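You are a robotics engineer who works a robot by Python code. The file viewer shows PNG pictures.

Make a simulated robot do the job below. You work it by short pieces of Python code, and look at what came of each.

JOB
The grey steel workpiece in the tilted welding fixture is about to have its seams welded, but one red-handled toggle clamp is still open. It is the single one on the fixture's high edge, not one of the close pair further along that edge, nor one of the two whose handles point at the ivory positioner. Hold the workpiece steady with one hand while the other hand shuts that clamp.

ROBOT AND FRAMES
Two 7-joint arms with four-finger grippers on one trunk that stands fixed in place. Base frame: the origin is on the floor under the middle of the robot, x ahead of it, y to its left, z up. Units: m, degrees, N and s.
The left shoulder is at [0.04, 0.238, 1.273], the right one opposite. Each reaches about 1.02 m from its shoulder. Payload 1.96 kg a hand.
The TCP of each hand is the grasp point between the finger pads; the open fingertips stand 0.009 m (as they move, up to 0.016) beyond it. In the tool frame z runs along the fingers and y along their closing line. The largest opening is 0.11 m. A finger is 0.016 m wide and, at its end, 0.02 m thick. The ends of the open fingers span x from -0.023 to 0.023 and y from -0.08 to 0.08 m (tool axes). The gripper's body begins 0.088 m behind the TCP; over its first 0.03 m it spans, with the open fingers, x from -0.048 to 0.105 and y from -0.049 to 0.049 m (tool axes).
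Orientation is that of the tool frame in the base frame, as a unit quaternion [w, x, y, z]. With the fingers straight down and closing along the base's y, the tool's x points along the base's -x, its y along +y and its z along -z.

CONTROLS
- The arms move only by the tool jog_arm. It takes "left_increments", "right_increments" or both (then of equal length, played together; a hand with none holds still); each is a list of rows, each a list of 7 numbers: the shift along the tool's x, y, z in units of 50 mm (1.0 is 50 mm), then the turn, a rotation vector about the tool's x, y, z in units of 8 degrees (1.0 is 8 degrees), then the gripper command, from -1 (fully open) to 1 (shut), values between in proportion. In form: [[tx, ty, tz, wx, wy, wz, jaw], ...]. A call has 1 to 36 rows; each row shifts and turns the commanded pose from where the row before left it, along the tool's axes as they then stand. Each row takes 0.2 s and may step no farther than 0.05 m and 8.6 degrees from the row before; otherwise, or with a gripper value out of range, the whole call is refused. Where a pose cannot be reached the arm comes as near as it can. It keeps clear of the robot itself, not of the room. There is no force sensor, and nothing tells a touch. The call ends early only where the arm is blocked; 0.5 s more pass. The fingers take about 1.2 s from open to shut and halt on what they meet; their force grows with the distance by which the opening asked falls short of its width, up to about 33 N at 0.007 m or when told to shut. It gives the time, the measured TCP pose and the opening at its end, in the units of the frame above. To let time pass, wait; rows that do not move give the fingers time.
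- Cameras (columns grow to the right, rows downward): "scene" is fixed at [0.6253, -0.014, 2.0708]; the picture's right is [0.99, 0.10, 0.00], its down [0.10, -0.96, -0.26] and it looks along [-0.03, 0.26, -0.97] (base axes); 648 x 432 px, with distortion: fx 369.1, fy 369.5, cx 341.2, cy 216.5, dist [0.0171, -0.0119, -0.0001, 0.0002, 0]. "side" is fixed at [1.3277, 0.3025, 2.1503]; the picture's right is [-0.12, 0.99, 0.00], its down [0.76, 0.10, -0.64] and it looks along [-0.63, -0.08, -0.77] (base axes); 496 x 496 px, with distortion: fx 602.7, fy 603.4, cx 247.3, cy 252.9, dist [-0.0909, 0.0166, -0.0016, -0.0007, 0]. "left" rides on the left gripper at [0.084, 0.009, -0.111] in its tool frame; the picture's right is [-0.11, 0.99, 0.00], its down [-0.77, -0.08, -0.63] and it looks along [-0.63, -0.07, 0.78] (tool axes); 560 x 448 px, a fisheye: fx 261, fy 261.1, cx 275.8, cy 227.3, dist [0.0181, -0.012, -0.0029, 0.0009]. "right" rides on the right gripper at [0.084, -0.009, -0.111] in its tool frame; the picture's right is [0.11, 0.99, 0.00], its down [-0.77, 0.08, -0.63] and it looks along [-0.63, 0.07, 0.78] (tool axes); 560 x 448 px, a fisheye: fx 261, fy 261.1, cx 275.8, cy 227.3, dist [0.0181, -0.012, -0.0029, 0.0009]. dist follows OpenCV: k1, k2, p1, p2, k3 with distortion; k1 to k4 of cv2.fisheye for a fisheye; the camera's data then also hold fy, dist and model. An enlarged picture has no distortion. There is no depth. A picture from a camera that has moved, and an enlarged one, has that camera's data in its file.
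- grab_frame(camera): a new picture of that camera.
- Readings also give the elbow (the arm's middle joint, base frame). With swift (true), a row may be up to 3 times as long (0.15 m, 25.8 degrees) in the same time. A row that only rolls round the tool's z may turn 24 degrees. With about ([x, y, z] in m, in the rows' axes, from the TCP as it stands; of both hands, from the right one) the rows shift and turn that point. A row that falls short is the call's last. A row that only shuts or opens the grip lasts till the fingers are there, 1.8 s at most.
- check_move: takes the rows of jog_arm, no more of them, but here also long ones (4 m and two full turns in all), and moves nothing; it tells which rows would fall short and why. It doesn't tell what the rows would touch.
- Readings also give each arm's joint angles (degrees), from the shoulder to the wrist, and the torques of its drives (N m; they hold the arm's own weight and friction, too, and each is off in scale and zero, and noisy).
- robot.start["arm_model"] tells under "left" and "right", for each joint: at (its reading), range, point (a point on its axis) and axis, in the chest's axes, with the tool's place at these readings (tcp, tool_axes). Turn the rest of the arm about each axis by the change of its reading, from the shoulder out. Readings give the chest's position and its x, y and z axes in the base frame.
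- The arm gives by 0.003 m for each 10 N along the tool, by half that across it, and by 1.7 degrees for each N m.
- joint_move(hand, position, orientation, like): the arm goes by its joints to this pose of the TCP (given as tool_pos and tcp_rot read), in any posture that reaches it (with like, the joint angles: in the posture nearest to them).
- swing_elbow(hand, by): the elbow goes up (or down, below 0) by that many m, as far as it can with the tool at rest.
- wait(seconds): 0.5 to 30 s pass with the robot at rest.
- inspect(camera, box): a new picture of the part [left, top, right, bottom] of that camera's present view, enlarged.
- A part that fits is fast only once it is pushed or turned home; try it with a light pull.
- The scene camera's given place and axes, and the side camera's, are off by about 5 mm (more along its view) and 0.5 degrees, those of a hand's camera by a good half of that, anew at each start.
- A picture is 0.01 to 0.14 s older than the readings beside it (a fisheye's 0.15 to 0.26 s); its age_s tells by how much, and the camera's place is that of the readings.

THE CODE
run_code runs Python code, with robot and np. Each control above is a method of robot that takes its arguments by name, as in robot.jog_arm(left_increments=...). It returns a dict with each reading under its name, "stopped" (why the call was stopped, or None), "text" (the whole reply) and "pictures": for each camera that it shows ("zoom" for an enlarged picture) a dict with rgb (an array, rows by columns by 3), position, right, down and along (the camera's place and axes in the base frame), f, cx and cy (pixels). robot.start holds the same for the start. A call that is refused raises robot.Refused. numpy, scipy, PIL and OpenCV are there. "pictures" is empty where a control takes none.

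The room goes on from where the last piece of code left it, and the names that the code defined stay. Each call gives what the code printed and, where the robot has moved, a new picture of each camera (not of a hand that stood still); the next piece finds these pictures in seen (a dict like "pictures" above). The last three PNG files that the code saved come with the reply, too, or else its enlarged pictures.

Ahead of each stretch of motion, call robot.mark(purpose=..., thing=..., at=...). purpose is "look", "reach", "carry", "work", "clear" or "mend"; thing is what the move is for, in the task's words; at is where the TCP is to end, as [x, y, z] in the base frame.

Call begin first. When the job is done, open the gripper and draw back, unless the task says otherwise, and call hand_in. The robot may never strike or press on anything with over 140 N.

Request:
begin()

```text
The code runs in /workdir/runs/start0.
time: 0.0
left_tool_pos: [0.4215, 0.4949, 1.4302]
left_tcp_rot: [0.0, -0.192, 0.981, 0.0]
left_grip_width: 0.1099
left_joint angles: [127.4, -12.9, 78.7, 91.7, -78.9, -134.0, -16.3]
left_joint torques: [24.1, -3.11, -9.35, -4.29, -0.08, -0.19, 0.02]
left_elbow: [0.3837, 0.1714, 1.5437]
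right_tool_pos: [0.3653, 0.0005, 1.362]
right_tcp_rot: [-0.001, -0.191, 0.982, 0.0]
right_grip_width: 0.11
right_joint angles: [119.2, 15.8, -71.3, 109.7, -99.9, 129.0, -145.4]
right_joint torques: [22.38, 0.61, 6.49, -8.16, 0.09, 0.03, -0.09]
right_elbow: [0.4143, -0.3275, 1.4951]
chest position: [0.0002, -0.0008, 1.2733]
chest axes: [[1.0, 0.0, 0.0], [0.0, 1.0, 0.0], [0.0, 0.0, 1.0]]
at 0 s; pictures: scene, right, left, side
```

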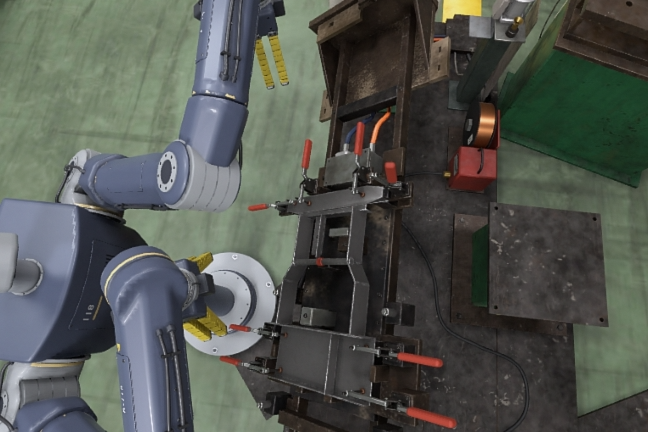

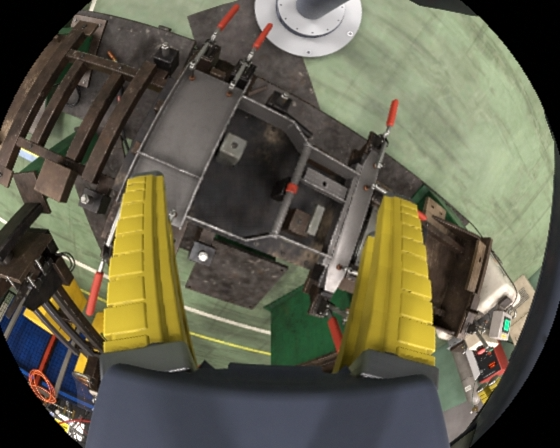

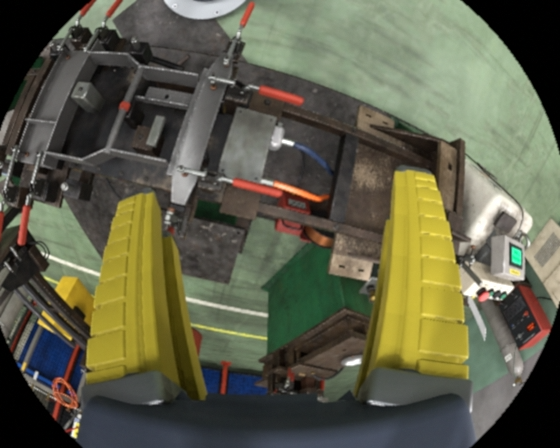

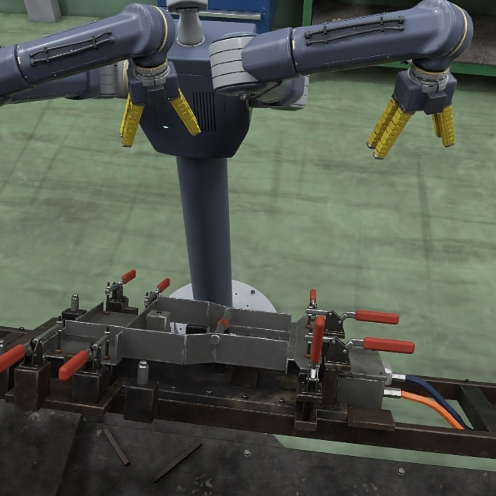

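```python
from PIL import Image
import json
print(robot.start.keys())
print(robot.start['arm_model'])
for k,p in robot.start['pictures'].items():
    print(k,{a:(b if a!='rgb' else b.shape) for a,b in p.items()})
r=robot.inspect(camera='scene',box=[240,90,460,250])
Image.fromarray(r['pictures']['zoom']['rgb']).save('a.png')
print({a:(b if a!='rgb' else b.shape) for a,b in r['pictures']['zoom'].items()})
Z1=r['pictures']['zoom']
r=robot.inspect(camera='side',box=[270,270,430,430])
Image.fromarray(r['pictures']['zoom']['rgb']).save('b.png')
Z2=r['pictures']['zoom']
r=robot.inspect(camera='side',box=[0,230,250,450])
Image.fromarray(r['pictures']['zoom']['rgb']).save('c.png')
Z3=r['pictures']['zoom']
```

```text
dict_keys(['stopped', 'text', 'time', 'left_tool_pos', 'left_tcp_rot', 'left_grip_width', 'left_joint angles', 'left_joint torques', 'left_elbow', 'right_tool_pos', 'right_tcp_rot', 'right_grip_width', 'right_joint angles', 'right_joint torques', 'right_elbow', 'chest position', 'chest axes', 'pictures', 'arm_model'])
{'left': {'at': [127.38, -12.9, 78.68, 91.69, -78.91, -133.97, -16.33], 'range': [[-66.0, 170.0], [-23.0, 147.0], [-147.0, 147.0], [2.0, 144.0], [-164.0, 164.0], [-164.0, 164.0], [-172.0, 172.0]], 'point': [[0.04, 0.1611, 0.0], [0.04, 0.2383, 0.0], [0.1428, 0.2087, 0.0786], [0.3846, 0.1712, 0.2714], [0.4138, 0.2704, 0.3211], [0.4212, 0.4951, 0.3844], [0.4212, 0.4952, 0.3294]], 'axis': [[0.0, -1.0, 0.0], [-0.6071, 0.0, 0.7947], [-0.7746, 0.2232, -0.5917], [-0.6301, -0.1913, 0.7526], [-0.0319, -0.962, -0.2712], [0.5385, -0.6786, 0.4995], [0.0002, -0.0008, 1.0]], 'slides': [False, False, False, False, False, False, False], 'tcp': [0.4212, 0.4953, 0.1566], 'tool_axes': [[-0.9265, -0.3764, -0.0001], [-0.3764, 0.9265, 0.0008], [-0.0002, 0.0008, -1.0]]}, 'right':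 {'at': [119.2, 15.76, -71.26, 109.68, -99.9, 129.03, -145.41], 'range': [[-66.0, 170.0], [-23.0, 147.0], [-147.0, 147.0], [2.0, 144.0], [-164.0, 164.0], [-164.0, 164.0], [-172.0, 172.0]], 'point': [[0.04, -0.1611, 0.0], [0.04, -0.2383, 0.0], [0.1515, -0.2744, 0.0623], [0.414, -0.3283, 0.2212], [0.4168, -0.2222, 0.265], [0.3657, -0.0004, 0.3173], [0.3656, -0.0003, 0.2623]], 'axis': [[0.0, -1.0, 0.0], [0.4879, 0.0, -0.8729], [0.8401, -0.2715, 0.4695], [-0.5382, -0.3091, 0.7841], [-0.2191, 0.9496, 0.224], [-0.7238, 0.4772, -0.4984], [-0.0013, 0.0018, -1.0]], 'slides': [False, False, False, False, False, False, False], 'tcp': [0.3654, 0.0, 0.0894], 'tool_axes': [[-0.927, -0.3752, 0.0005], [-0.3752, 0.927, 0.0022], [-0.0013, 0.0018, -1.0]]}}
scene {'position': array([ 0.6253, -0.014 ,  2.0708]), 'right': array([0.9948, 0.1017, 0.    ]), 'down': array([ 0.0981, -0.9602, -0.2616]), 'along': array([-0.0266,  0.2602, -0.9652]), 'f': 369.1, 'cx': 341.2, 'cy': 216.5, 'fy': 369.5, 'dist': array([ 0.0171, -0.0119, -0.0001,  0.0002,  0.    ]), 'model': 'radial', 'age_s': 0.018, 'rgb': (432, 648, 3)}
right {'position': array([ 0.2911, -0.0383,  1.4756]), 'right': array([-4.711e-01,  8.821e-01,  5.000e-04]), 'down': array([0.6855, 0.3656, 0.6297]), 'along': array([ 0.5552,  0.2969, -0.7768]), 'f': 261.0, 'cx': 275.8, 'cy': 227.3, 'fy': 261.1, 'dist': array([ 0.0181, -0.012 , -0.0029,  0.0009]), 'model': 'fisheye', 'age_s': 0.187, 'rgb': (448, 560, 3)}
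left {'position': array([0.3391, 0.4724, 1.5412]), 'right': array([-2.762e-01,  9.611e-01,  7.000e-04]), 'down': array([0.7467, 0.2141, 0.6298]), 'along': array([ 0.6052,  0.1745, -0.7767]), 'f': 261.0, 'cx': 275.8, 'cy': 227.3, 'fy': 261.1, 'dist': array([ 0.0181, -0.012 , -0.0029,  0.0009]), 'model': 'fisheye', 'age_s': 0.22, 'rgb': (448, 560, 3)}
side {'position': array([1.3277, 0.3025, 2.1503]), 'right': array([-0.1239,  0.9923,  0.    ]), 'down': array([ 0.7644,  0.0954, -0.6376]), 'along': array([-0.6327, -0.079 , -0.7704]), 'f': 602.7, 'cx': 247.3, 'cy': 252.9, 'fy': 603.4, 'dist': array([-0.0909,  0.0166, -0.0016, -0.0007,  0.    ]), 'model': 'radial', 'age_s': 0.028, 'rgb': (496, 496, 3)}
{'position': array([ 0.6253, -0.014 ,  2.0708]), 'right': array([0.9948, 0.1017, 0.    ]), 'down': array([ 0.0981, -0.9602, -0.2616]), 'along': array([-0.0266,  0.2602, -0.9652]), 'f': 1009.3, 'cx': 300.0, 'cy': 344.8, 'age_s': 0.018, 'rgb': (436, 648, 3)}
at 0 s; pictures: a.png, b.png, c.png
```

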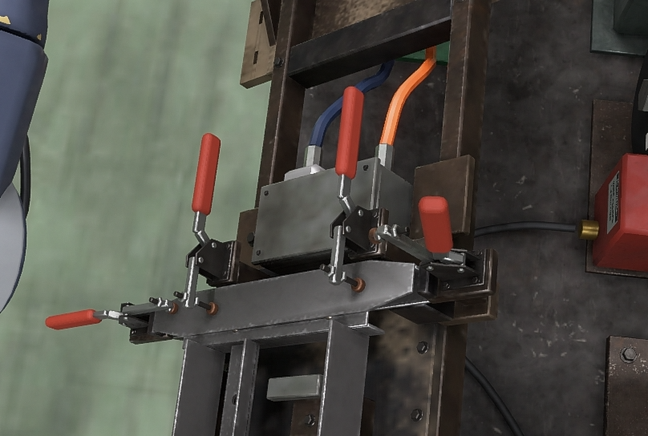

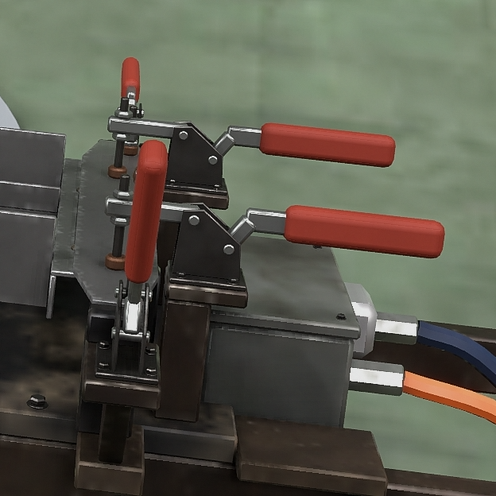

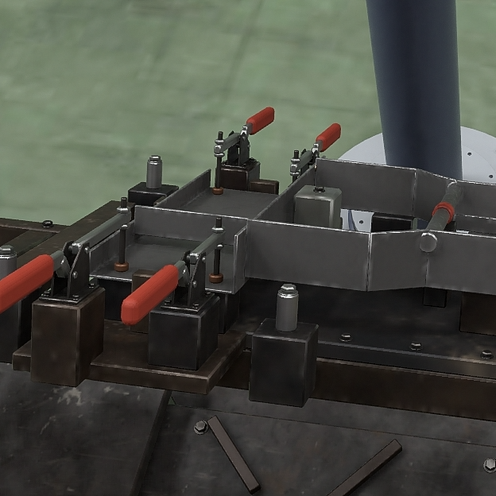

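```python
def zoom(cam,box,name,up=None):
    r=robot.inspect(camera=cam,box=box)
    z=r['pictures']['zoom']
    im=Image.fromarray(z['rgb'])
    if up: im=im.resize((int(im.width*up),int(im.height*up)),Image.LANCZOS)
    im.save(name)
    print(name,{a:(b if a!='rgb' else b.shape) for a,b in z.items()})
    return z
Za=zoom('scene',[340,145,430,215],'a.png',1.5)
Zb=zoom('side',[275,310,365,410],'b.png',2)
Zc=zoom('right',[290,240,380,370],'c.png',2)
```

```text
a.png {'position': array([ 0.6253, -0.014 ,  2.0708]), 'right': array([0.9948, 0.1017, 0.    ]), 'down': array([ 0.0981, -0.9602, -0.2616]), 'along': array([-0.0266,  0.2602, -0.9652]), 'f': 2306.6, 'cx': 50.3, 'cy': 445.6, 'age_s': 0.018, 'rgb': (436, 648, 3)}
b.png {'position': array([1.3277, 0.3025, 2.1503]), 'right': array([-0.1239,  0.9923,  0.    ]), 'down': array([ 0.7644,  0.0954, -0.6376]), 'along': array([-0.6327, -0.079 , -0.7704]), 'f': 2943.1, 'cx': -110.6, 'cy': -279.2, 'age_s': 0.028, 'rgb': (496, 496, 3)}
c.png {'position': array([ 0.2911, -0.0383,  1.4756]), 'right': array([-4.711e-01,  8.821e-01,  5.000e-04]), 'down': array([0.6855, 0.3656, 0.6297]), 'along': array([ 0.5552,  0.2969, -0.7768]), 'f': 940.9, 'cx': 33.0, 'cy': -45.9, 'age_s': 0.187, 'rgb': (560, 560, 3)}
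at 0 s; pictures: a.png, b.png, c.png
```

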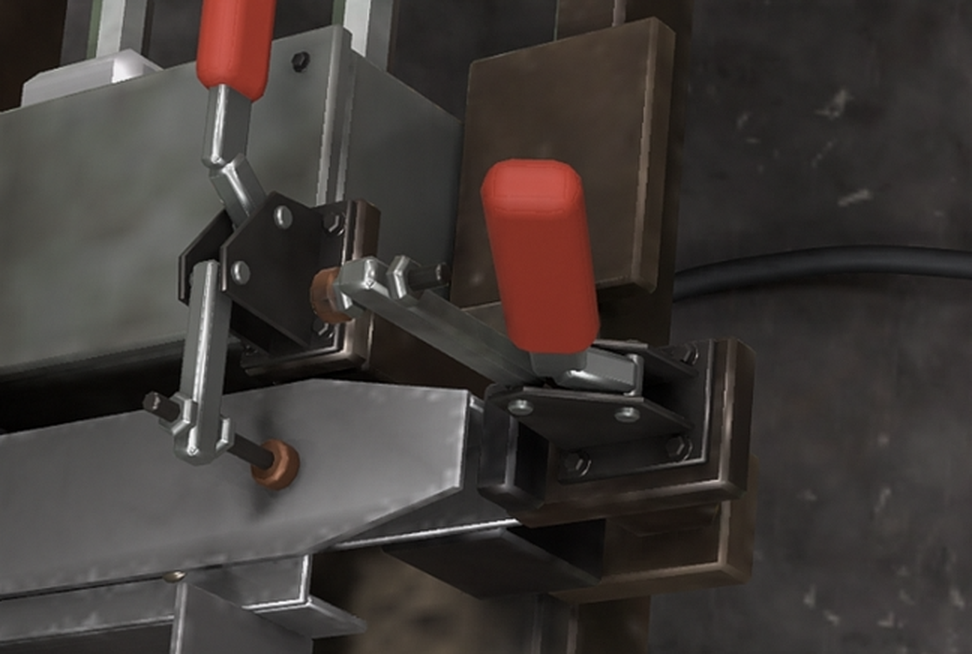

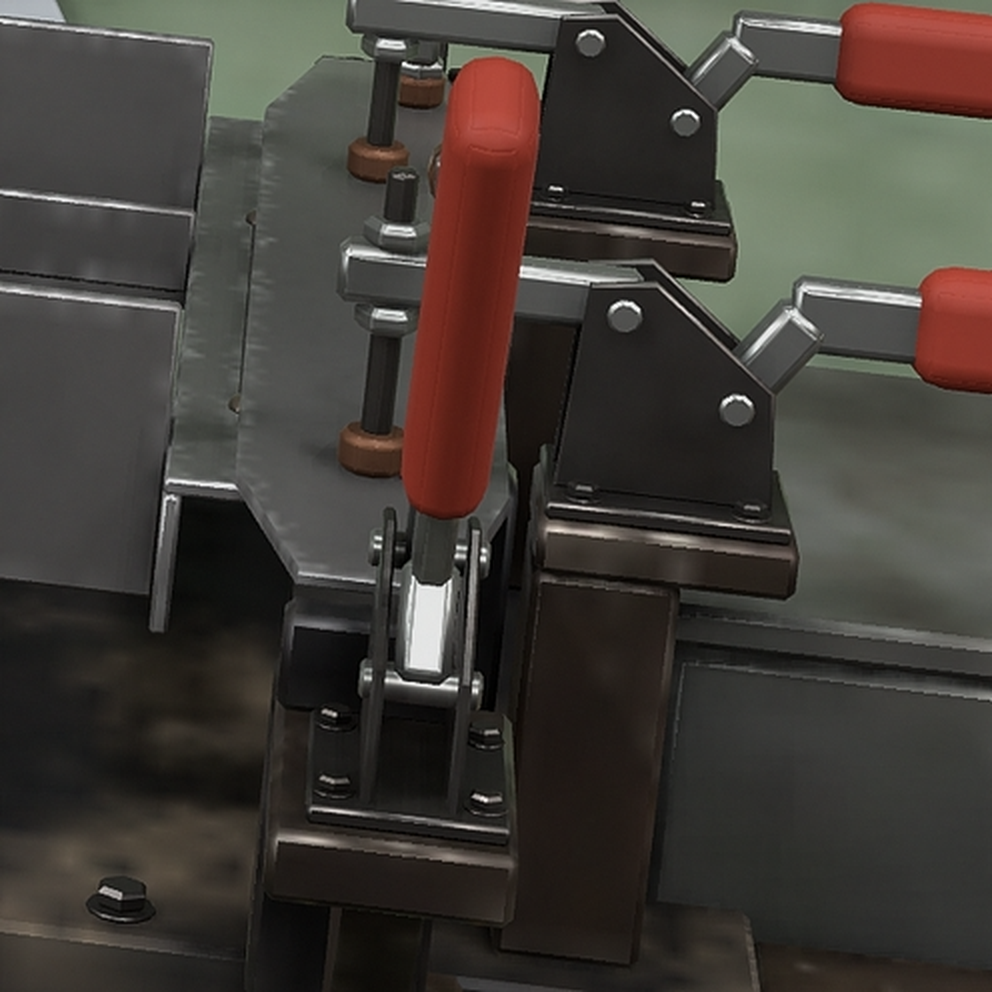

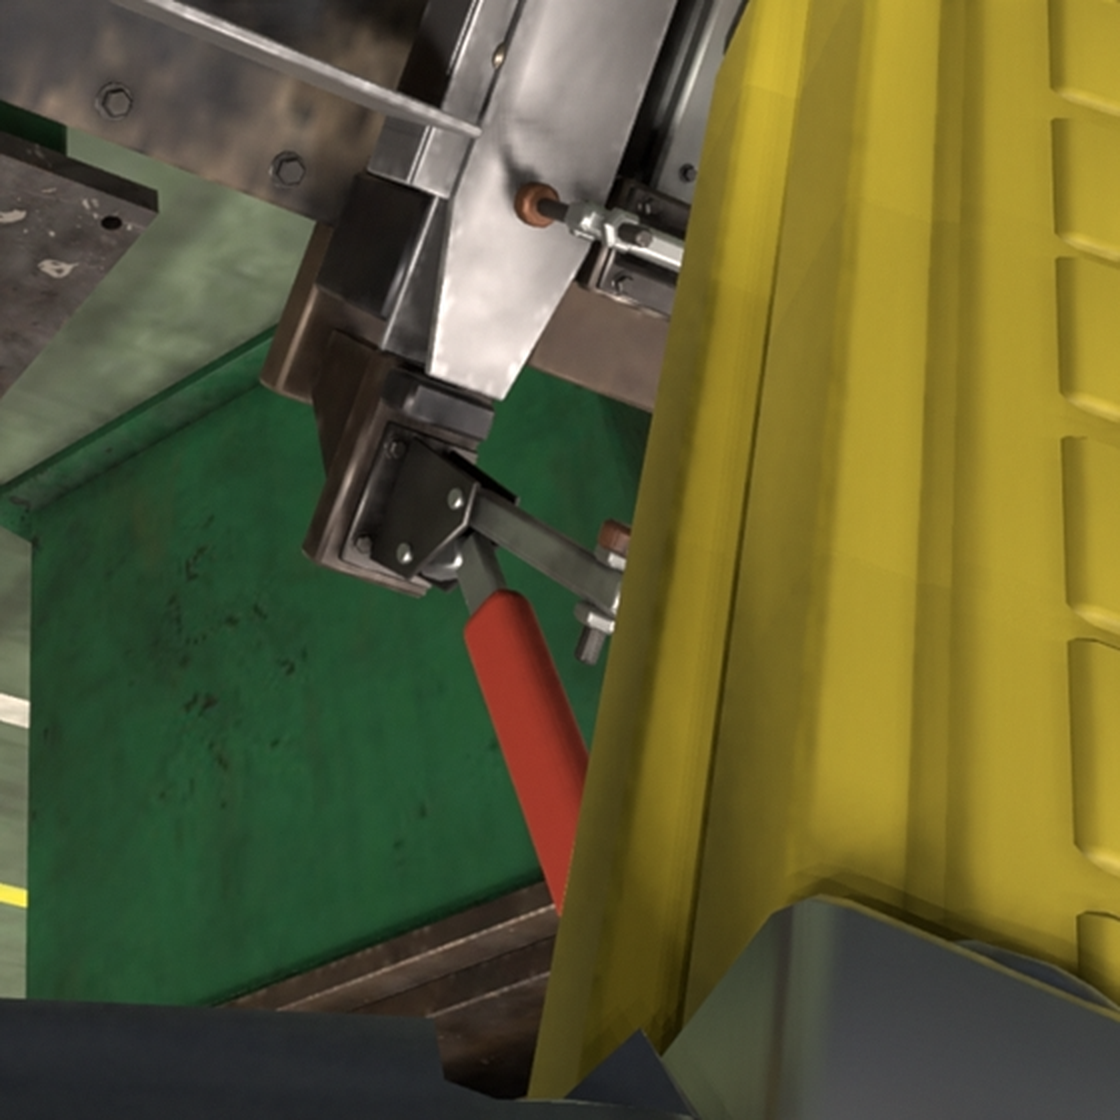

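```python
Zd=zoom('left',[140,140,320,280],'a.png',2)
Ze=zoom('scene',[260,170,400,340],'b.png',2)
Zf=zoom('side',[130,270,330,400],'c.png',2)
```

```text
a.png {'position': array([0.3391, 0.4724, 1.5412]), 'right': array([-2.762e-01,  9.611e-01,  7.000e-04]), 'down': array([0.7467, 0.2141, 0.6298]), 'along': array([ 0.6052,  0.1745, -0.7767]), 'f': 725.5, 'cx': 431.2, 'cy': 337.1, 'age_s': 0.22, 'rgb': (560, 560, 3)}
b.png {'position': array([ 0.6253, -0.014 ,  2.0708]), 'right': array([0.9948, 0.1017, 0.    ]), 'down': array([ 0.0981, -0.9602, -0.2616]), 'along': array([-0.0266,  0.2602, -0.9652]), 'f': 949.5, 'cx': 352.7, 'cy': 119.3, 'age_s': 0.018, 'rgb': (436, 648, 3)}
c.png {'position': array([1.3277, 0.3025, 2.1503]), 'right': array([-0.1239,  0.9923,  0.    ]), 'down': array([ 0.7644,  0.0954, -0.6376]), 'along': array([-0.6327, -0.079 , -0.7704]), 'f': 1481.3, 'cx': 290.9, 'cy': 44.5, 'age_s': 0.028, 'rgb': (496, 496, 3)}
at 0 s; pictures: a.png, b.png, c.png
```

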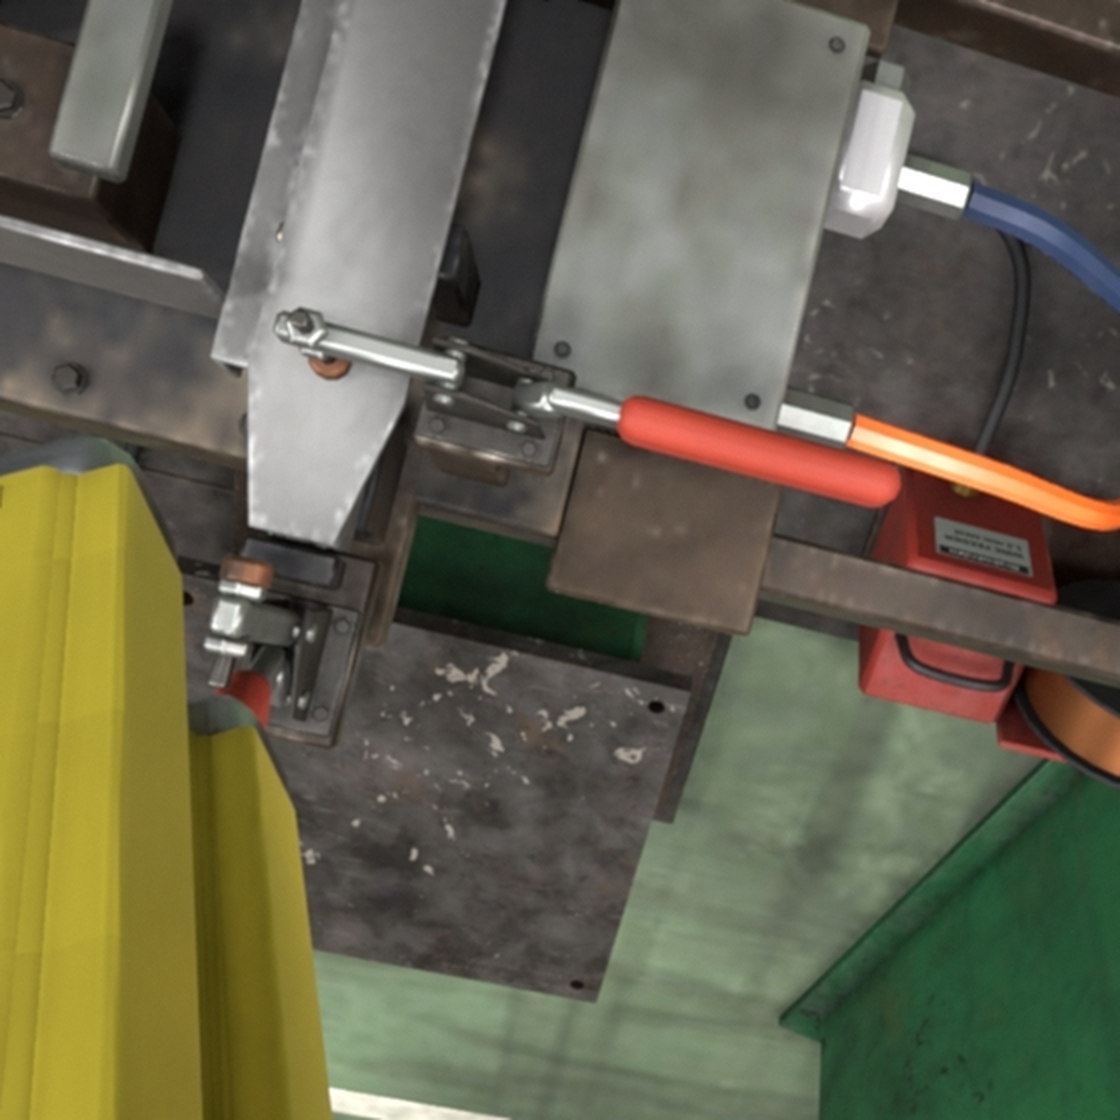

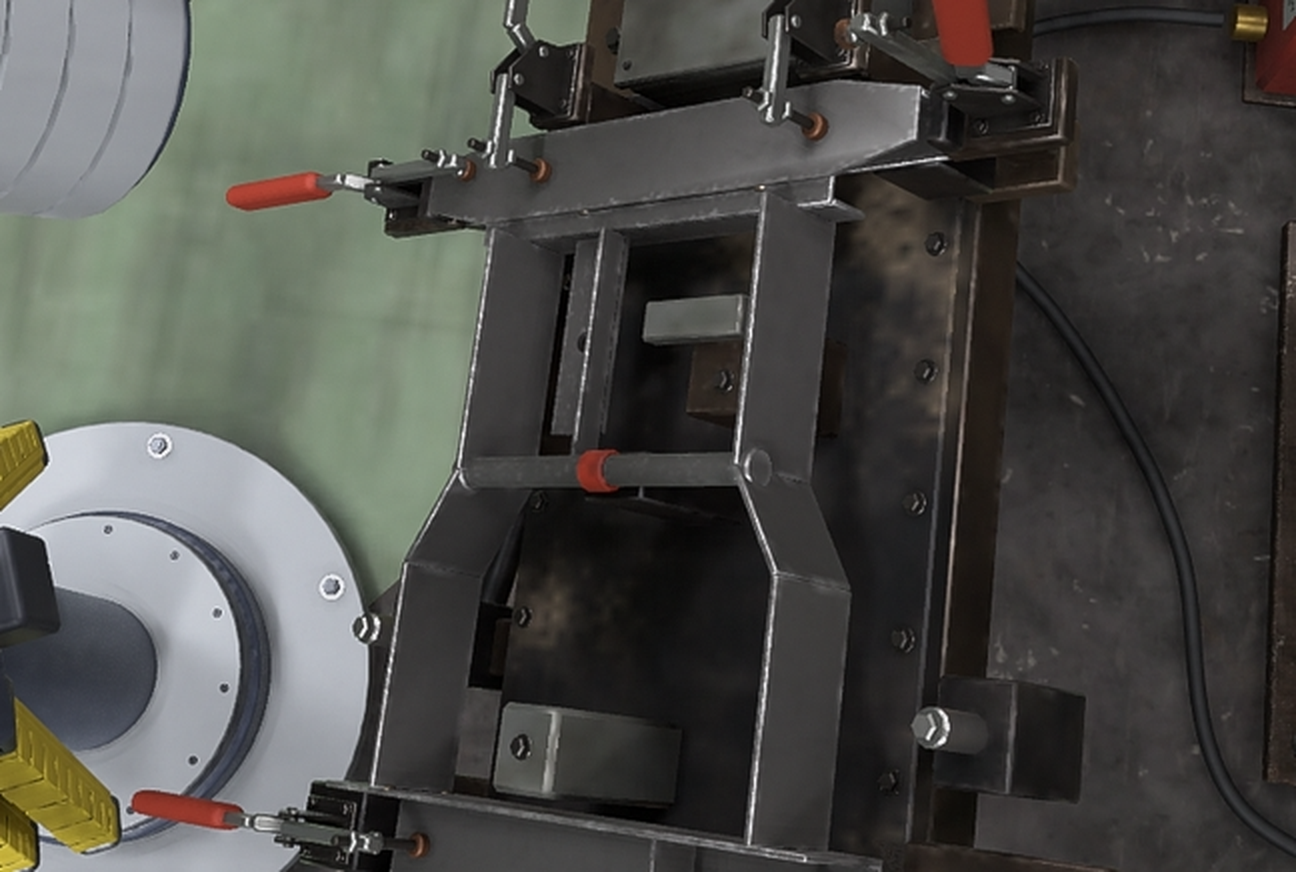

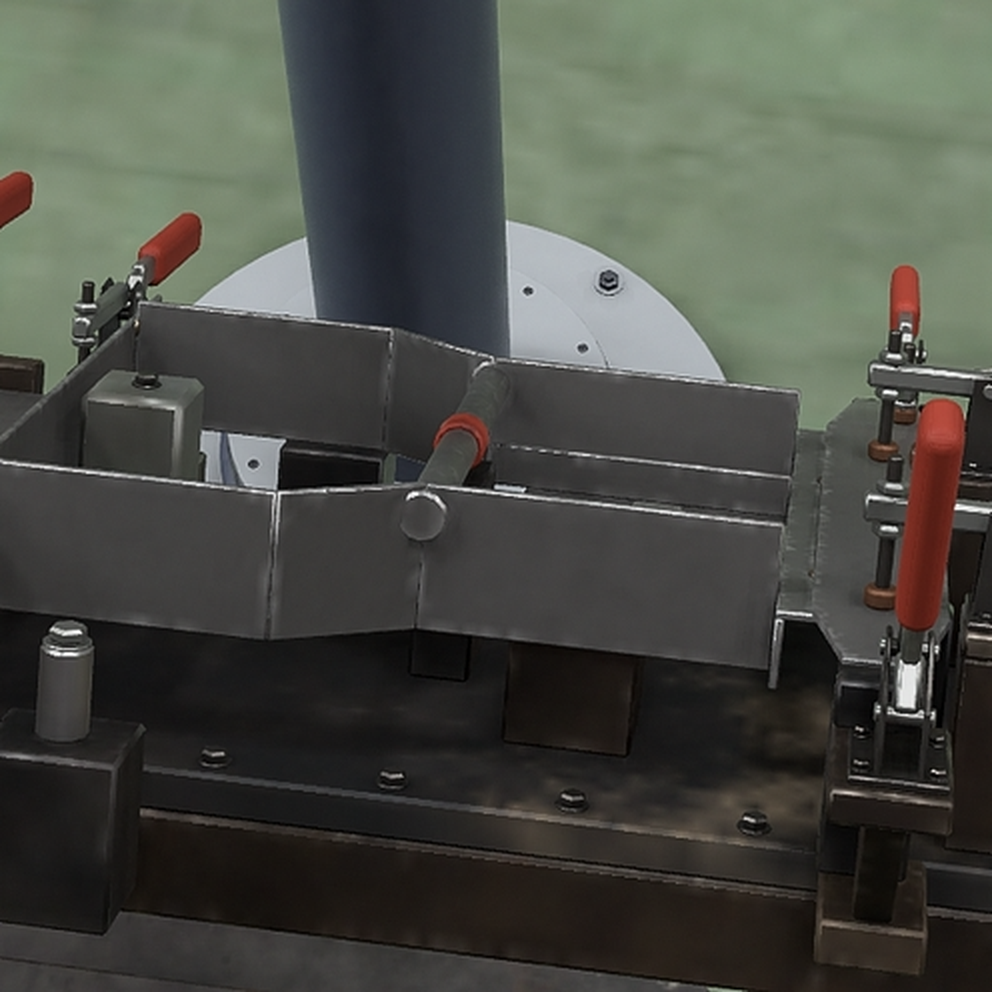

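```python
np.set_printoptions(precision=4,suppress=True)
def ray(z,u,v,s=1):
    u=(u+0.5)/s-0.5; v=(v+0.5)/s-0.5
    d=z['along']+z['right']*(u-z['cx'])/z['f']+z['down']*(v-z['cy'])/z['f']
    return np.array(z['position']),d/np.linalg.norm(d)
def tri(*rs):
    A=np.zeros((3,3));b=np.zeros(3)
    for o,d in rs:
        M=np.eye(3)-np.outer(d,d);A+=M;b+=M@o
    p=np.linalg.solve(A,b)
    return p,[round(float(np.linalg.norm(np.cross(p-o,d)))*1000,1) for o,d in rs]
def proj(z,p,s=1):
    q=np.array(p)-z['position']
    w=q@z['along']
    return np.array([(z['cx']+z['f']*(q@z['right'])/w+0.5)*s-0.5,(z['cy']+z['f']*(q@z['down'])/w+0.5)*s-0.5])
a=lambda u,v:ray(Za,u,v,1.5)
b=lambda u,v:ray(Zb,u,v,2)
c=lambda u,v:ray(Zc,u,v,2)
d=lambda u,v:ray(Zd,u,v,2)
e=lambda u,v:ray(Ze,u,v,2)
f=lambda u,v:ray(Zf,u,v,2)
P={}
for n,rs in dict(
 hp=[a(627,414),b(364,685),c(404,553)],
 hp2=[a(627,414),b(364,685)],
 hp3=[a(627,414),c(404,553)],
 hp_far=[b(478,692),d(301,702)],
 ap=[a(520,407),b(374,547),c(456,497)],
 ap_far=[b(486,556),d(311,634)],
 tip=[a(532,185),b(495,100)],
 hb=[a(553,335),b(445,495),c(497,610)],
 boltA=[a(577,463),b(335,714),c(397,447)],
 boltB=[a(679,447),b(333,781),c(364,544)],
 boltC=[b(486,733),d(343,625)],
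 boltD=[a(688,353),b(486,799),d(321,712)],
 pad2=[a(275,465),b(371,448),c(537,205),d(329,364)],
 c2ap=[a(239,271),b(624,316)],
 c2hp=[a(283,216),b(737,409)],
 far0=[e(765,192),f(782,523)],
 far1=[e(738,478),f(420,485)],
 far2=[e(776,573),f(276,492)],
 far0b=[e(833,222),f(770,668)],
 far2b=[e(850,590),f(269,638)],
 near0=[e(490,230),f(798,392)],
 near1=[e(458,470),f(490,360)],
 near2=[e(406,563),f(391,328)],
 near3=[e(374,784),f(141,305)],
 ring=[e(597,470),f(461,438)],
 rodend=[e(757,466),f(423,517)],
 plc1=[a(467,392),b(499,588),c(502,399),d(335,546)],
 plc2=[a(460,488),b(297,575),c(427,373),d(249,526)],
 fb1=[e(936,242),f(753,822),c(287,168),d(68,378)],
 fb2=[e(926,370),f(572,799),c(115,99)],
 fb4=[e(903,638),f(213,757)],
).items():
    P[n],r=tri(*rs);print(n,P[n],r)
```

```text
hp [0.7598 0.3472 1.0972] [7.0, 4.8, 4.8]
hp2 [0.7559 0.3495 1.0802] [0.0, 0.0]
hp3 [0.7516 0.3395 1.1094] [0.8, 0.8]
hp_far [0.762  0.3656 1.0966] [5.8, 5.8]
ap [0.7276 0.3473 1.0938] [6.4, 4.4, 4.3]
ap_far [0.7293 0.3664 1.0924] [5.3, 5.3]
tip [0.7081 0.3595 1.2221] [0.8, 0.8]
hb [0.7328 0.359  1.1291] [7.8, 5.5, 5.9]
boltA [0.7492 0.3429 1.0618] [6.4, 4.1, 4.2]
boltB [0.7765 0.3427 1.0862] [6.4, 4.2, 4.4]
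boltC [0.7506 0.3705 1.0581] [5.4, 5.4]
boltD [0.7759 0.37   1.0827] [3.1, 5.7, 5.3]
pad2 [0.6572 0.3468 1.015 ] [4.7, 6.5, 4.9, 4.9]
c2ap [0.6352 0.4023 1.0345] [0.3, 0.3]
c2hp [0.6478 0.4285 1.0212] [0.7, 0.7]
far0 [0.6274 0.3048 1.0071] [0.2, 0.2]
far1 [0.6271 0.1389 1.0043] [2.3, 2.3]
far2 [0.6537 0.0831 1.0316] [0.8, 0.8]
far0b [0.6707 0.3059 0.9535] [0.0, 0.0]
far2b [0.6975 0.0834 0.9792] [0.1, 0.1]
near0 [0.4473 0.3075 0.8457] [0.4, 0.4]
near1 [0.4486 0.1445 0.8483] [1.2, 1.2]
near2 [0.4196 0.0847 0.8257] [0.5, 0.5]
near3 [ 0.4187 -0.0544  0.8218] [0.8, 0.8]
ring [0.5425 0.1448 0.9163] [0.6, 0.6]
rodend [0.6384 0.1448 0.9984] [0.8, 0.8]
plc1 [0.7133 0.3661 1.0562] [6.6, 11.5, 4.0, 7.0]
plc2 [0.7134 0.3309 1.0565] [4.5, 6.9, 4.8, 5.5]
fb1 [0.7284 0.2784 0.9777] [14.2, 37.5, 11.8, 52.9]
fb2 [0.7394 0.2233 0.9485] [5.6, 3.4, 3.4]
fb4 [0.7343 0.0621 0.9324] [1.1, 1.1]
at 0 s; pictures: none, as the robot has not moved
```

```python
Zg=zoom('side',[355,70,465,180],'a.png',2)
Zh=zoom('side',[105,60,215,170],'b.png',2)
Zi=zoom('scene',[160,240,290,360],'c.png',2)
```

```text
a.png {'position': array([1.3277, 0.3025, 2.1503]), 'right': array([-0.1239,  0.9923,  0.    ]), 'down': array([ 0.7644,  0.0954, -0.6376]), 'along': array([-0.6327, -0.079 , -0.7704]), 'f': 2623.3, 'cx': -471.0, 'cy': 811.8, 'age_s': 0.028, 'rgb': (496, 496, 3)}
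b.png {'position': array([1.3277, 0.3025, 2.1503]), 'right': array([-0.1239,  0.9923,  0.    ]), 'down': array([ 0.7644,  0.0954, -0.6376]), 'along': array([-0.6327, -0.079 , -0.7704]), 'f': 2666.4, 'cx': 638.0, 'cy': 862.7, 'age_s': 0.028, 'rgb': (496, 496, 3)}
c.png {'position': array([ 0.6253, -0.014 ,  2.0708]), 'right': array([0.9948, 0.1017, 0.    ]), 'down': array([ 0.0981, -0.9602, -0.2616]), 'along': array([-0.0266,  0.2602, -0.9652]), 'f': 1346.2, 'cx': 746.5, 'cy': -85.3, 'age_s': 0.018, 'rgb': (436, 648, 3)}
at 0 s; pictures: a.png, b.png, c.png
```

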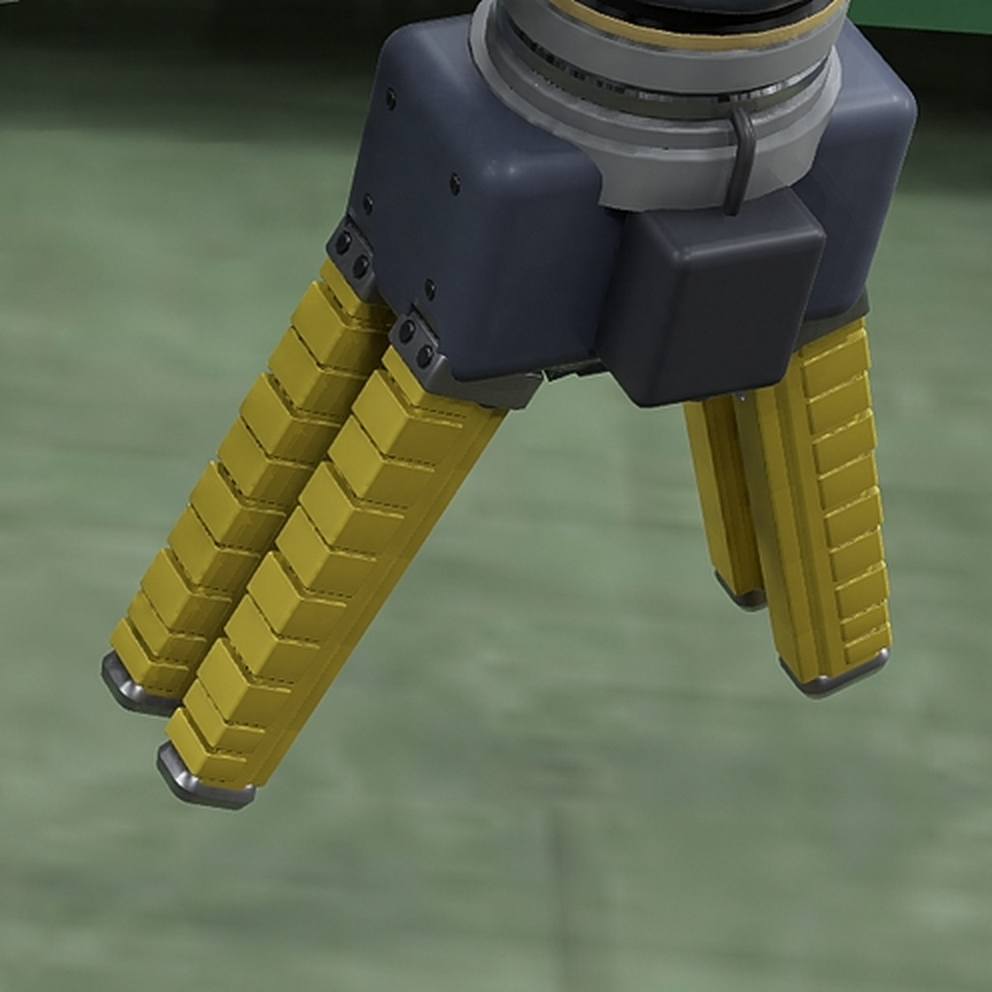

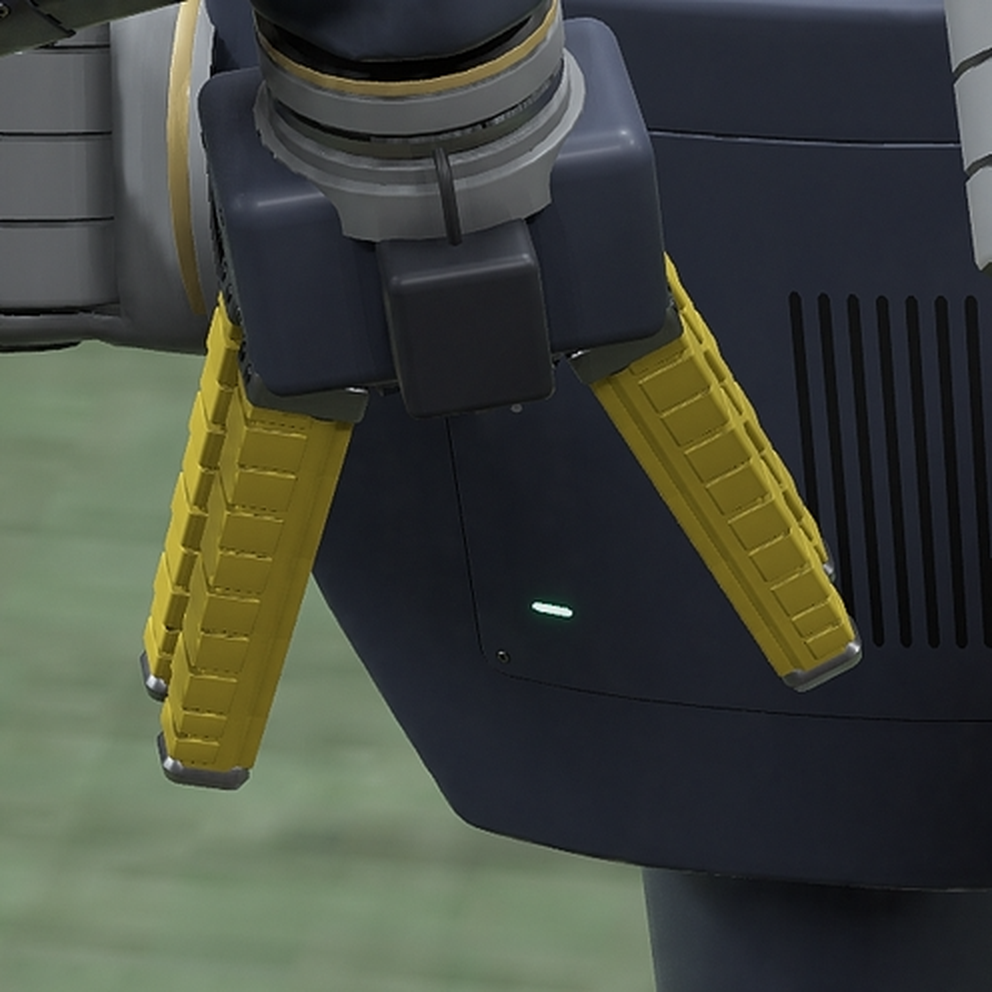

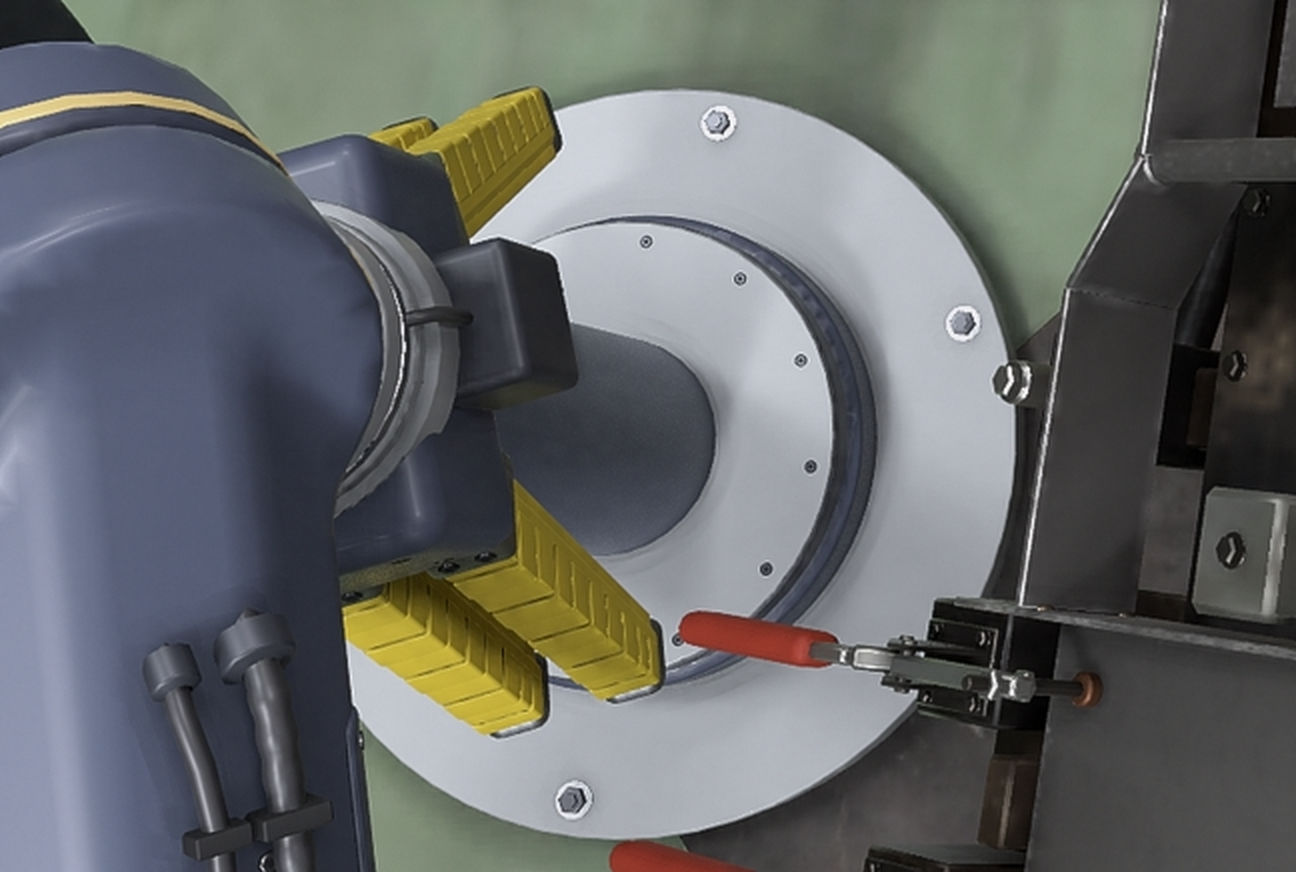

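```python
Zj=zoom('right',[170,60,390,280],'a.png',2)
Zk=zoom('left',[30,10,260,200],'b.png',2)
Zl=zoom('scene',[230,10,320,100],'c.png',2)
```

```text
a.png {'position': array([ 0.2911, -0.0383,  1.4756]), 'right': array([-0.4711,  0.8821,  0.0005]), 'down': array([0.6855, 0.3656, 0.6297]), 'along': array([ 0.5552,  0.2969, -0.7768]), 'f': 533.4, 'cx': 267.5, 'cy': 435.8, 'age_s': 0.187, 'rgb': (560, 560, 3)}
b.png {'position': array([0.3391, 0.4724, 1.5412]), 'right': array([-0.2762,  0.9611,  0.0007]), 'down': array([0.7467, 0.2141, 0.6298]), 'along': array([ 0.6052,  0.1745, -0.7767]), 'f': 268.7, 'cx': 576.1, 'cy': 576.1, 'age_s': 0.22, 'rgb': (560, 560, 3)}
c.png {'position': array([ 0.6253, -0.014 ,  2.0708]), 'right': array([0.9948, 0.1017, 0.    ]), 'down': array([ 0.0981, -0.9602, -0.2616]), 'along': array([-0.0266,  0.2602, -0.9652]), 'f': 1802.9, 'cx': 646.4, 'cy': 1003.2, 'age_s': 0.018, 'rgb': (436, 648, 3)}
at 0 s; pictures: a.png, b.png, c.png
```

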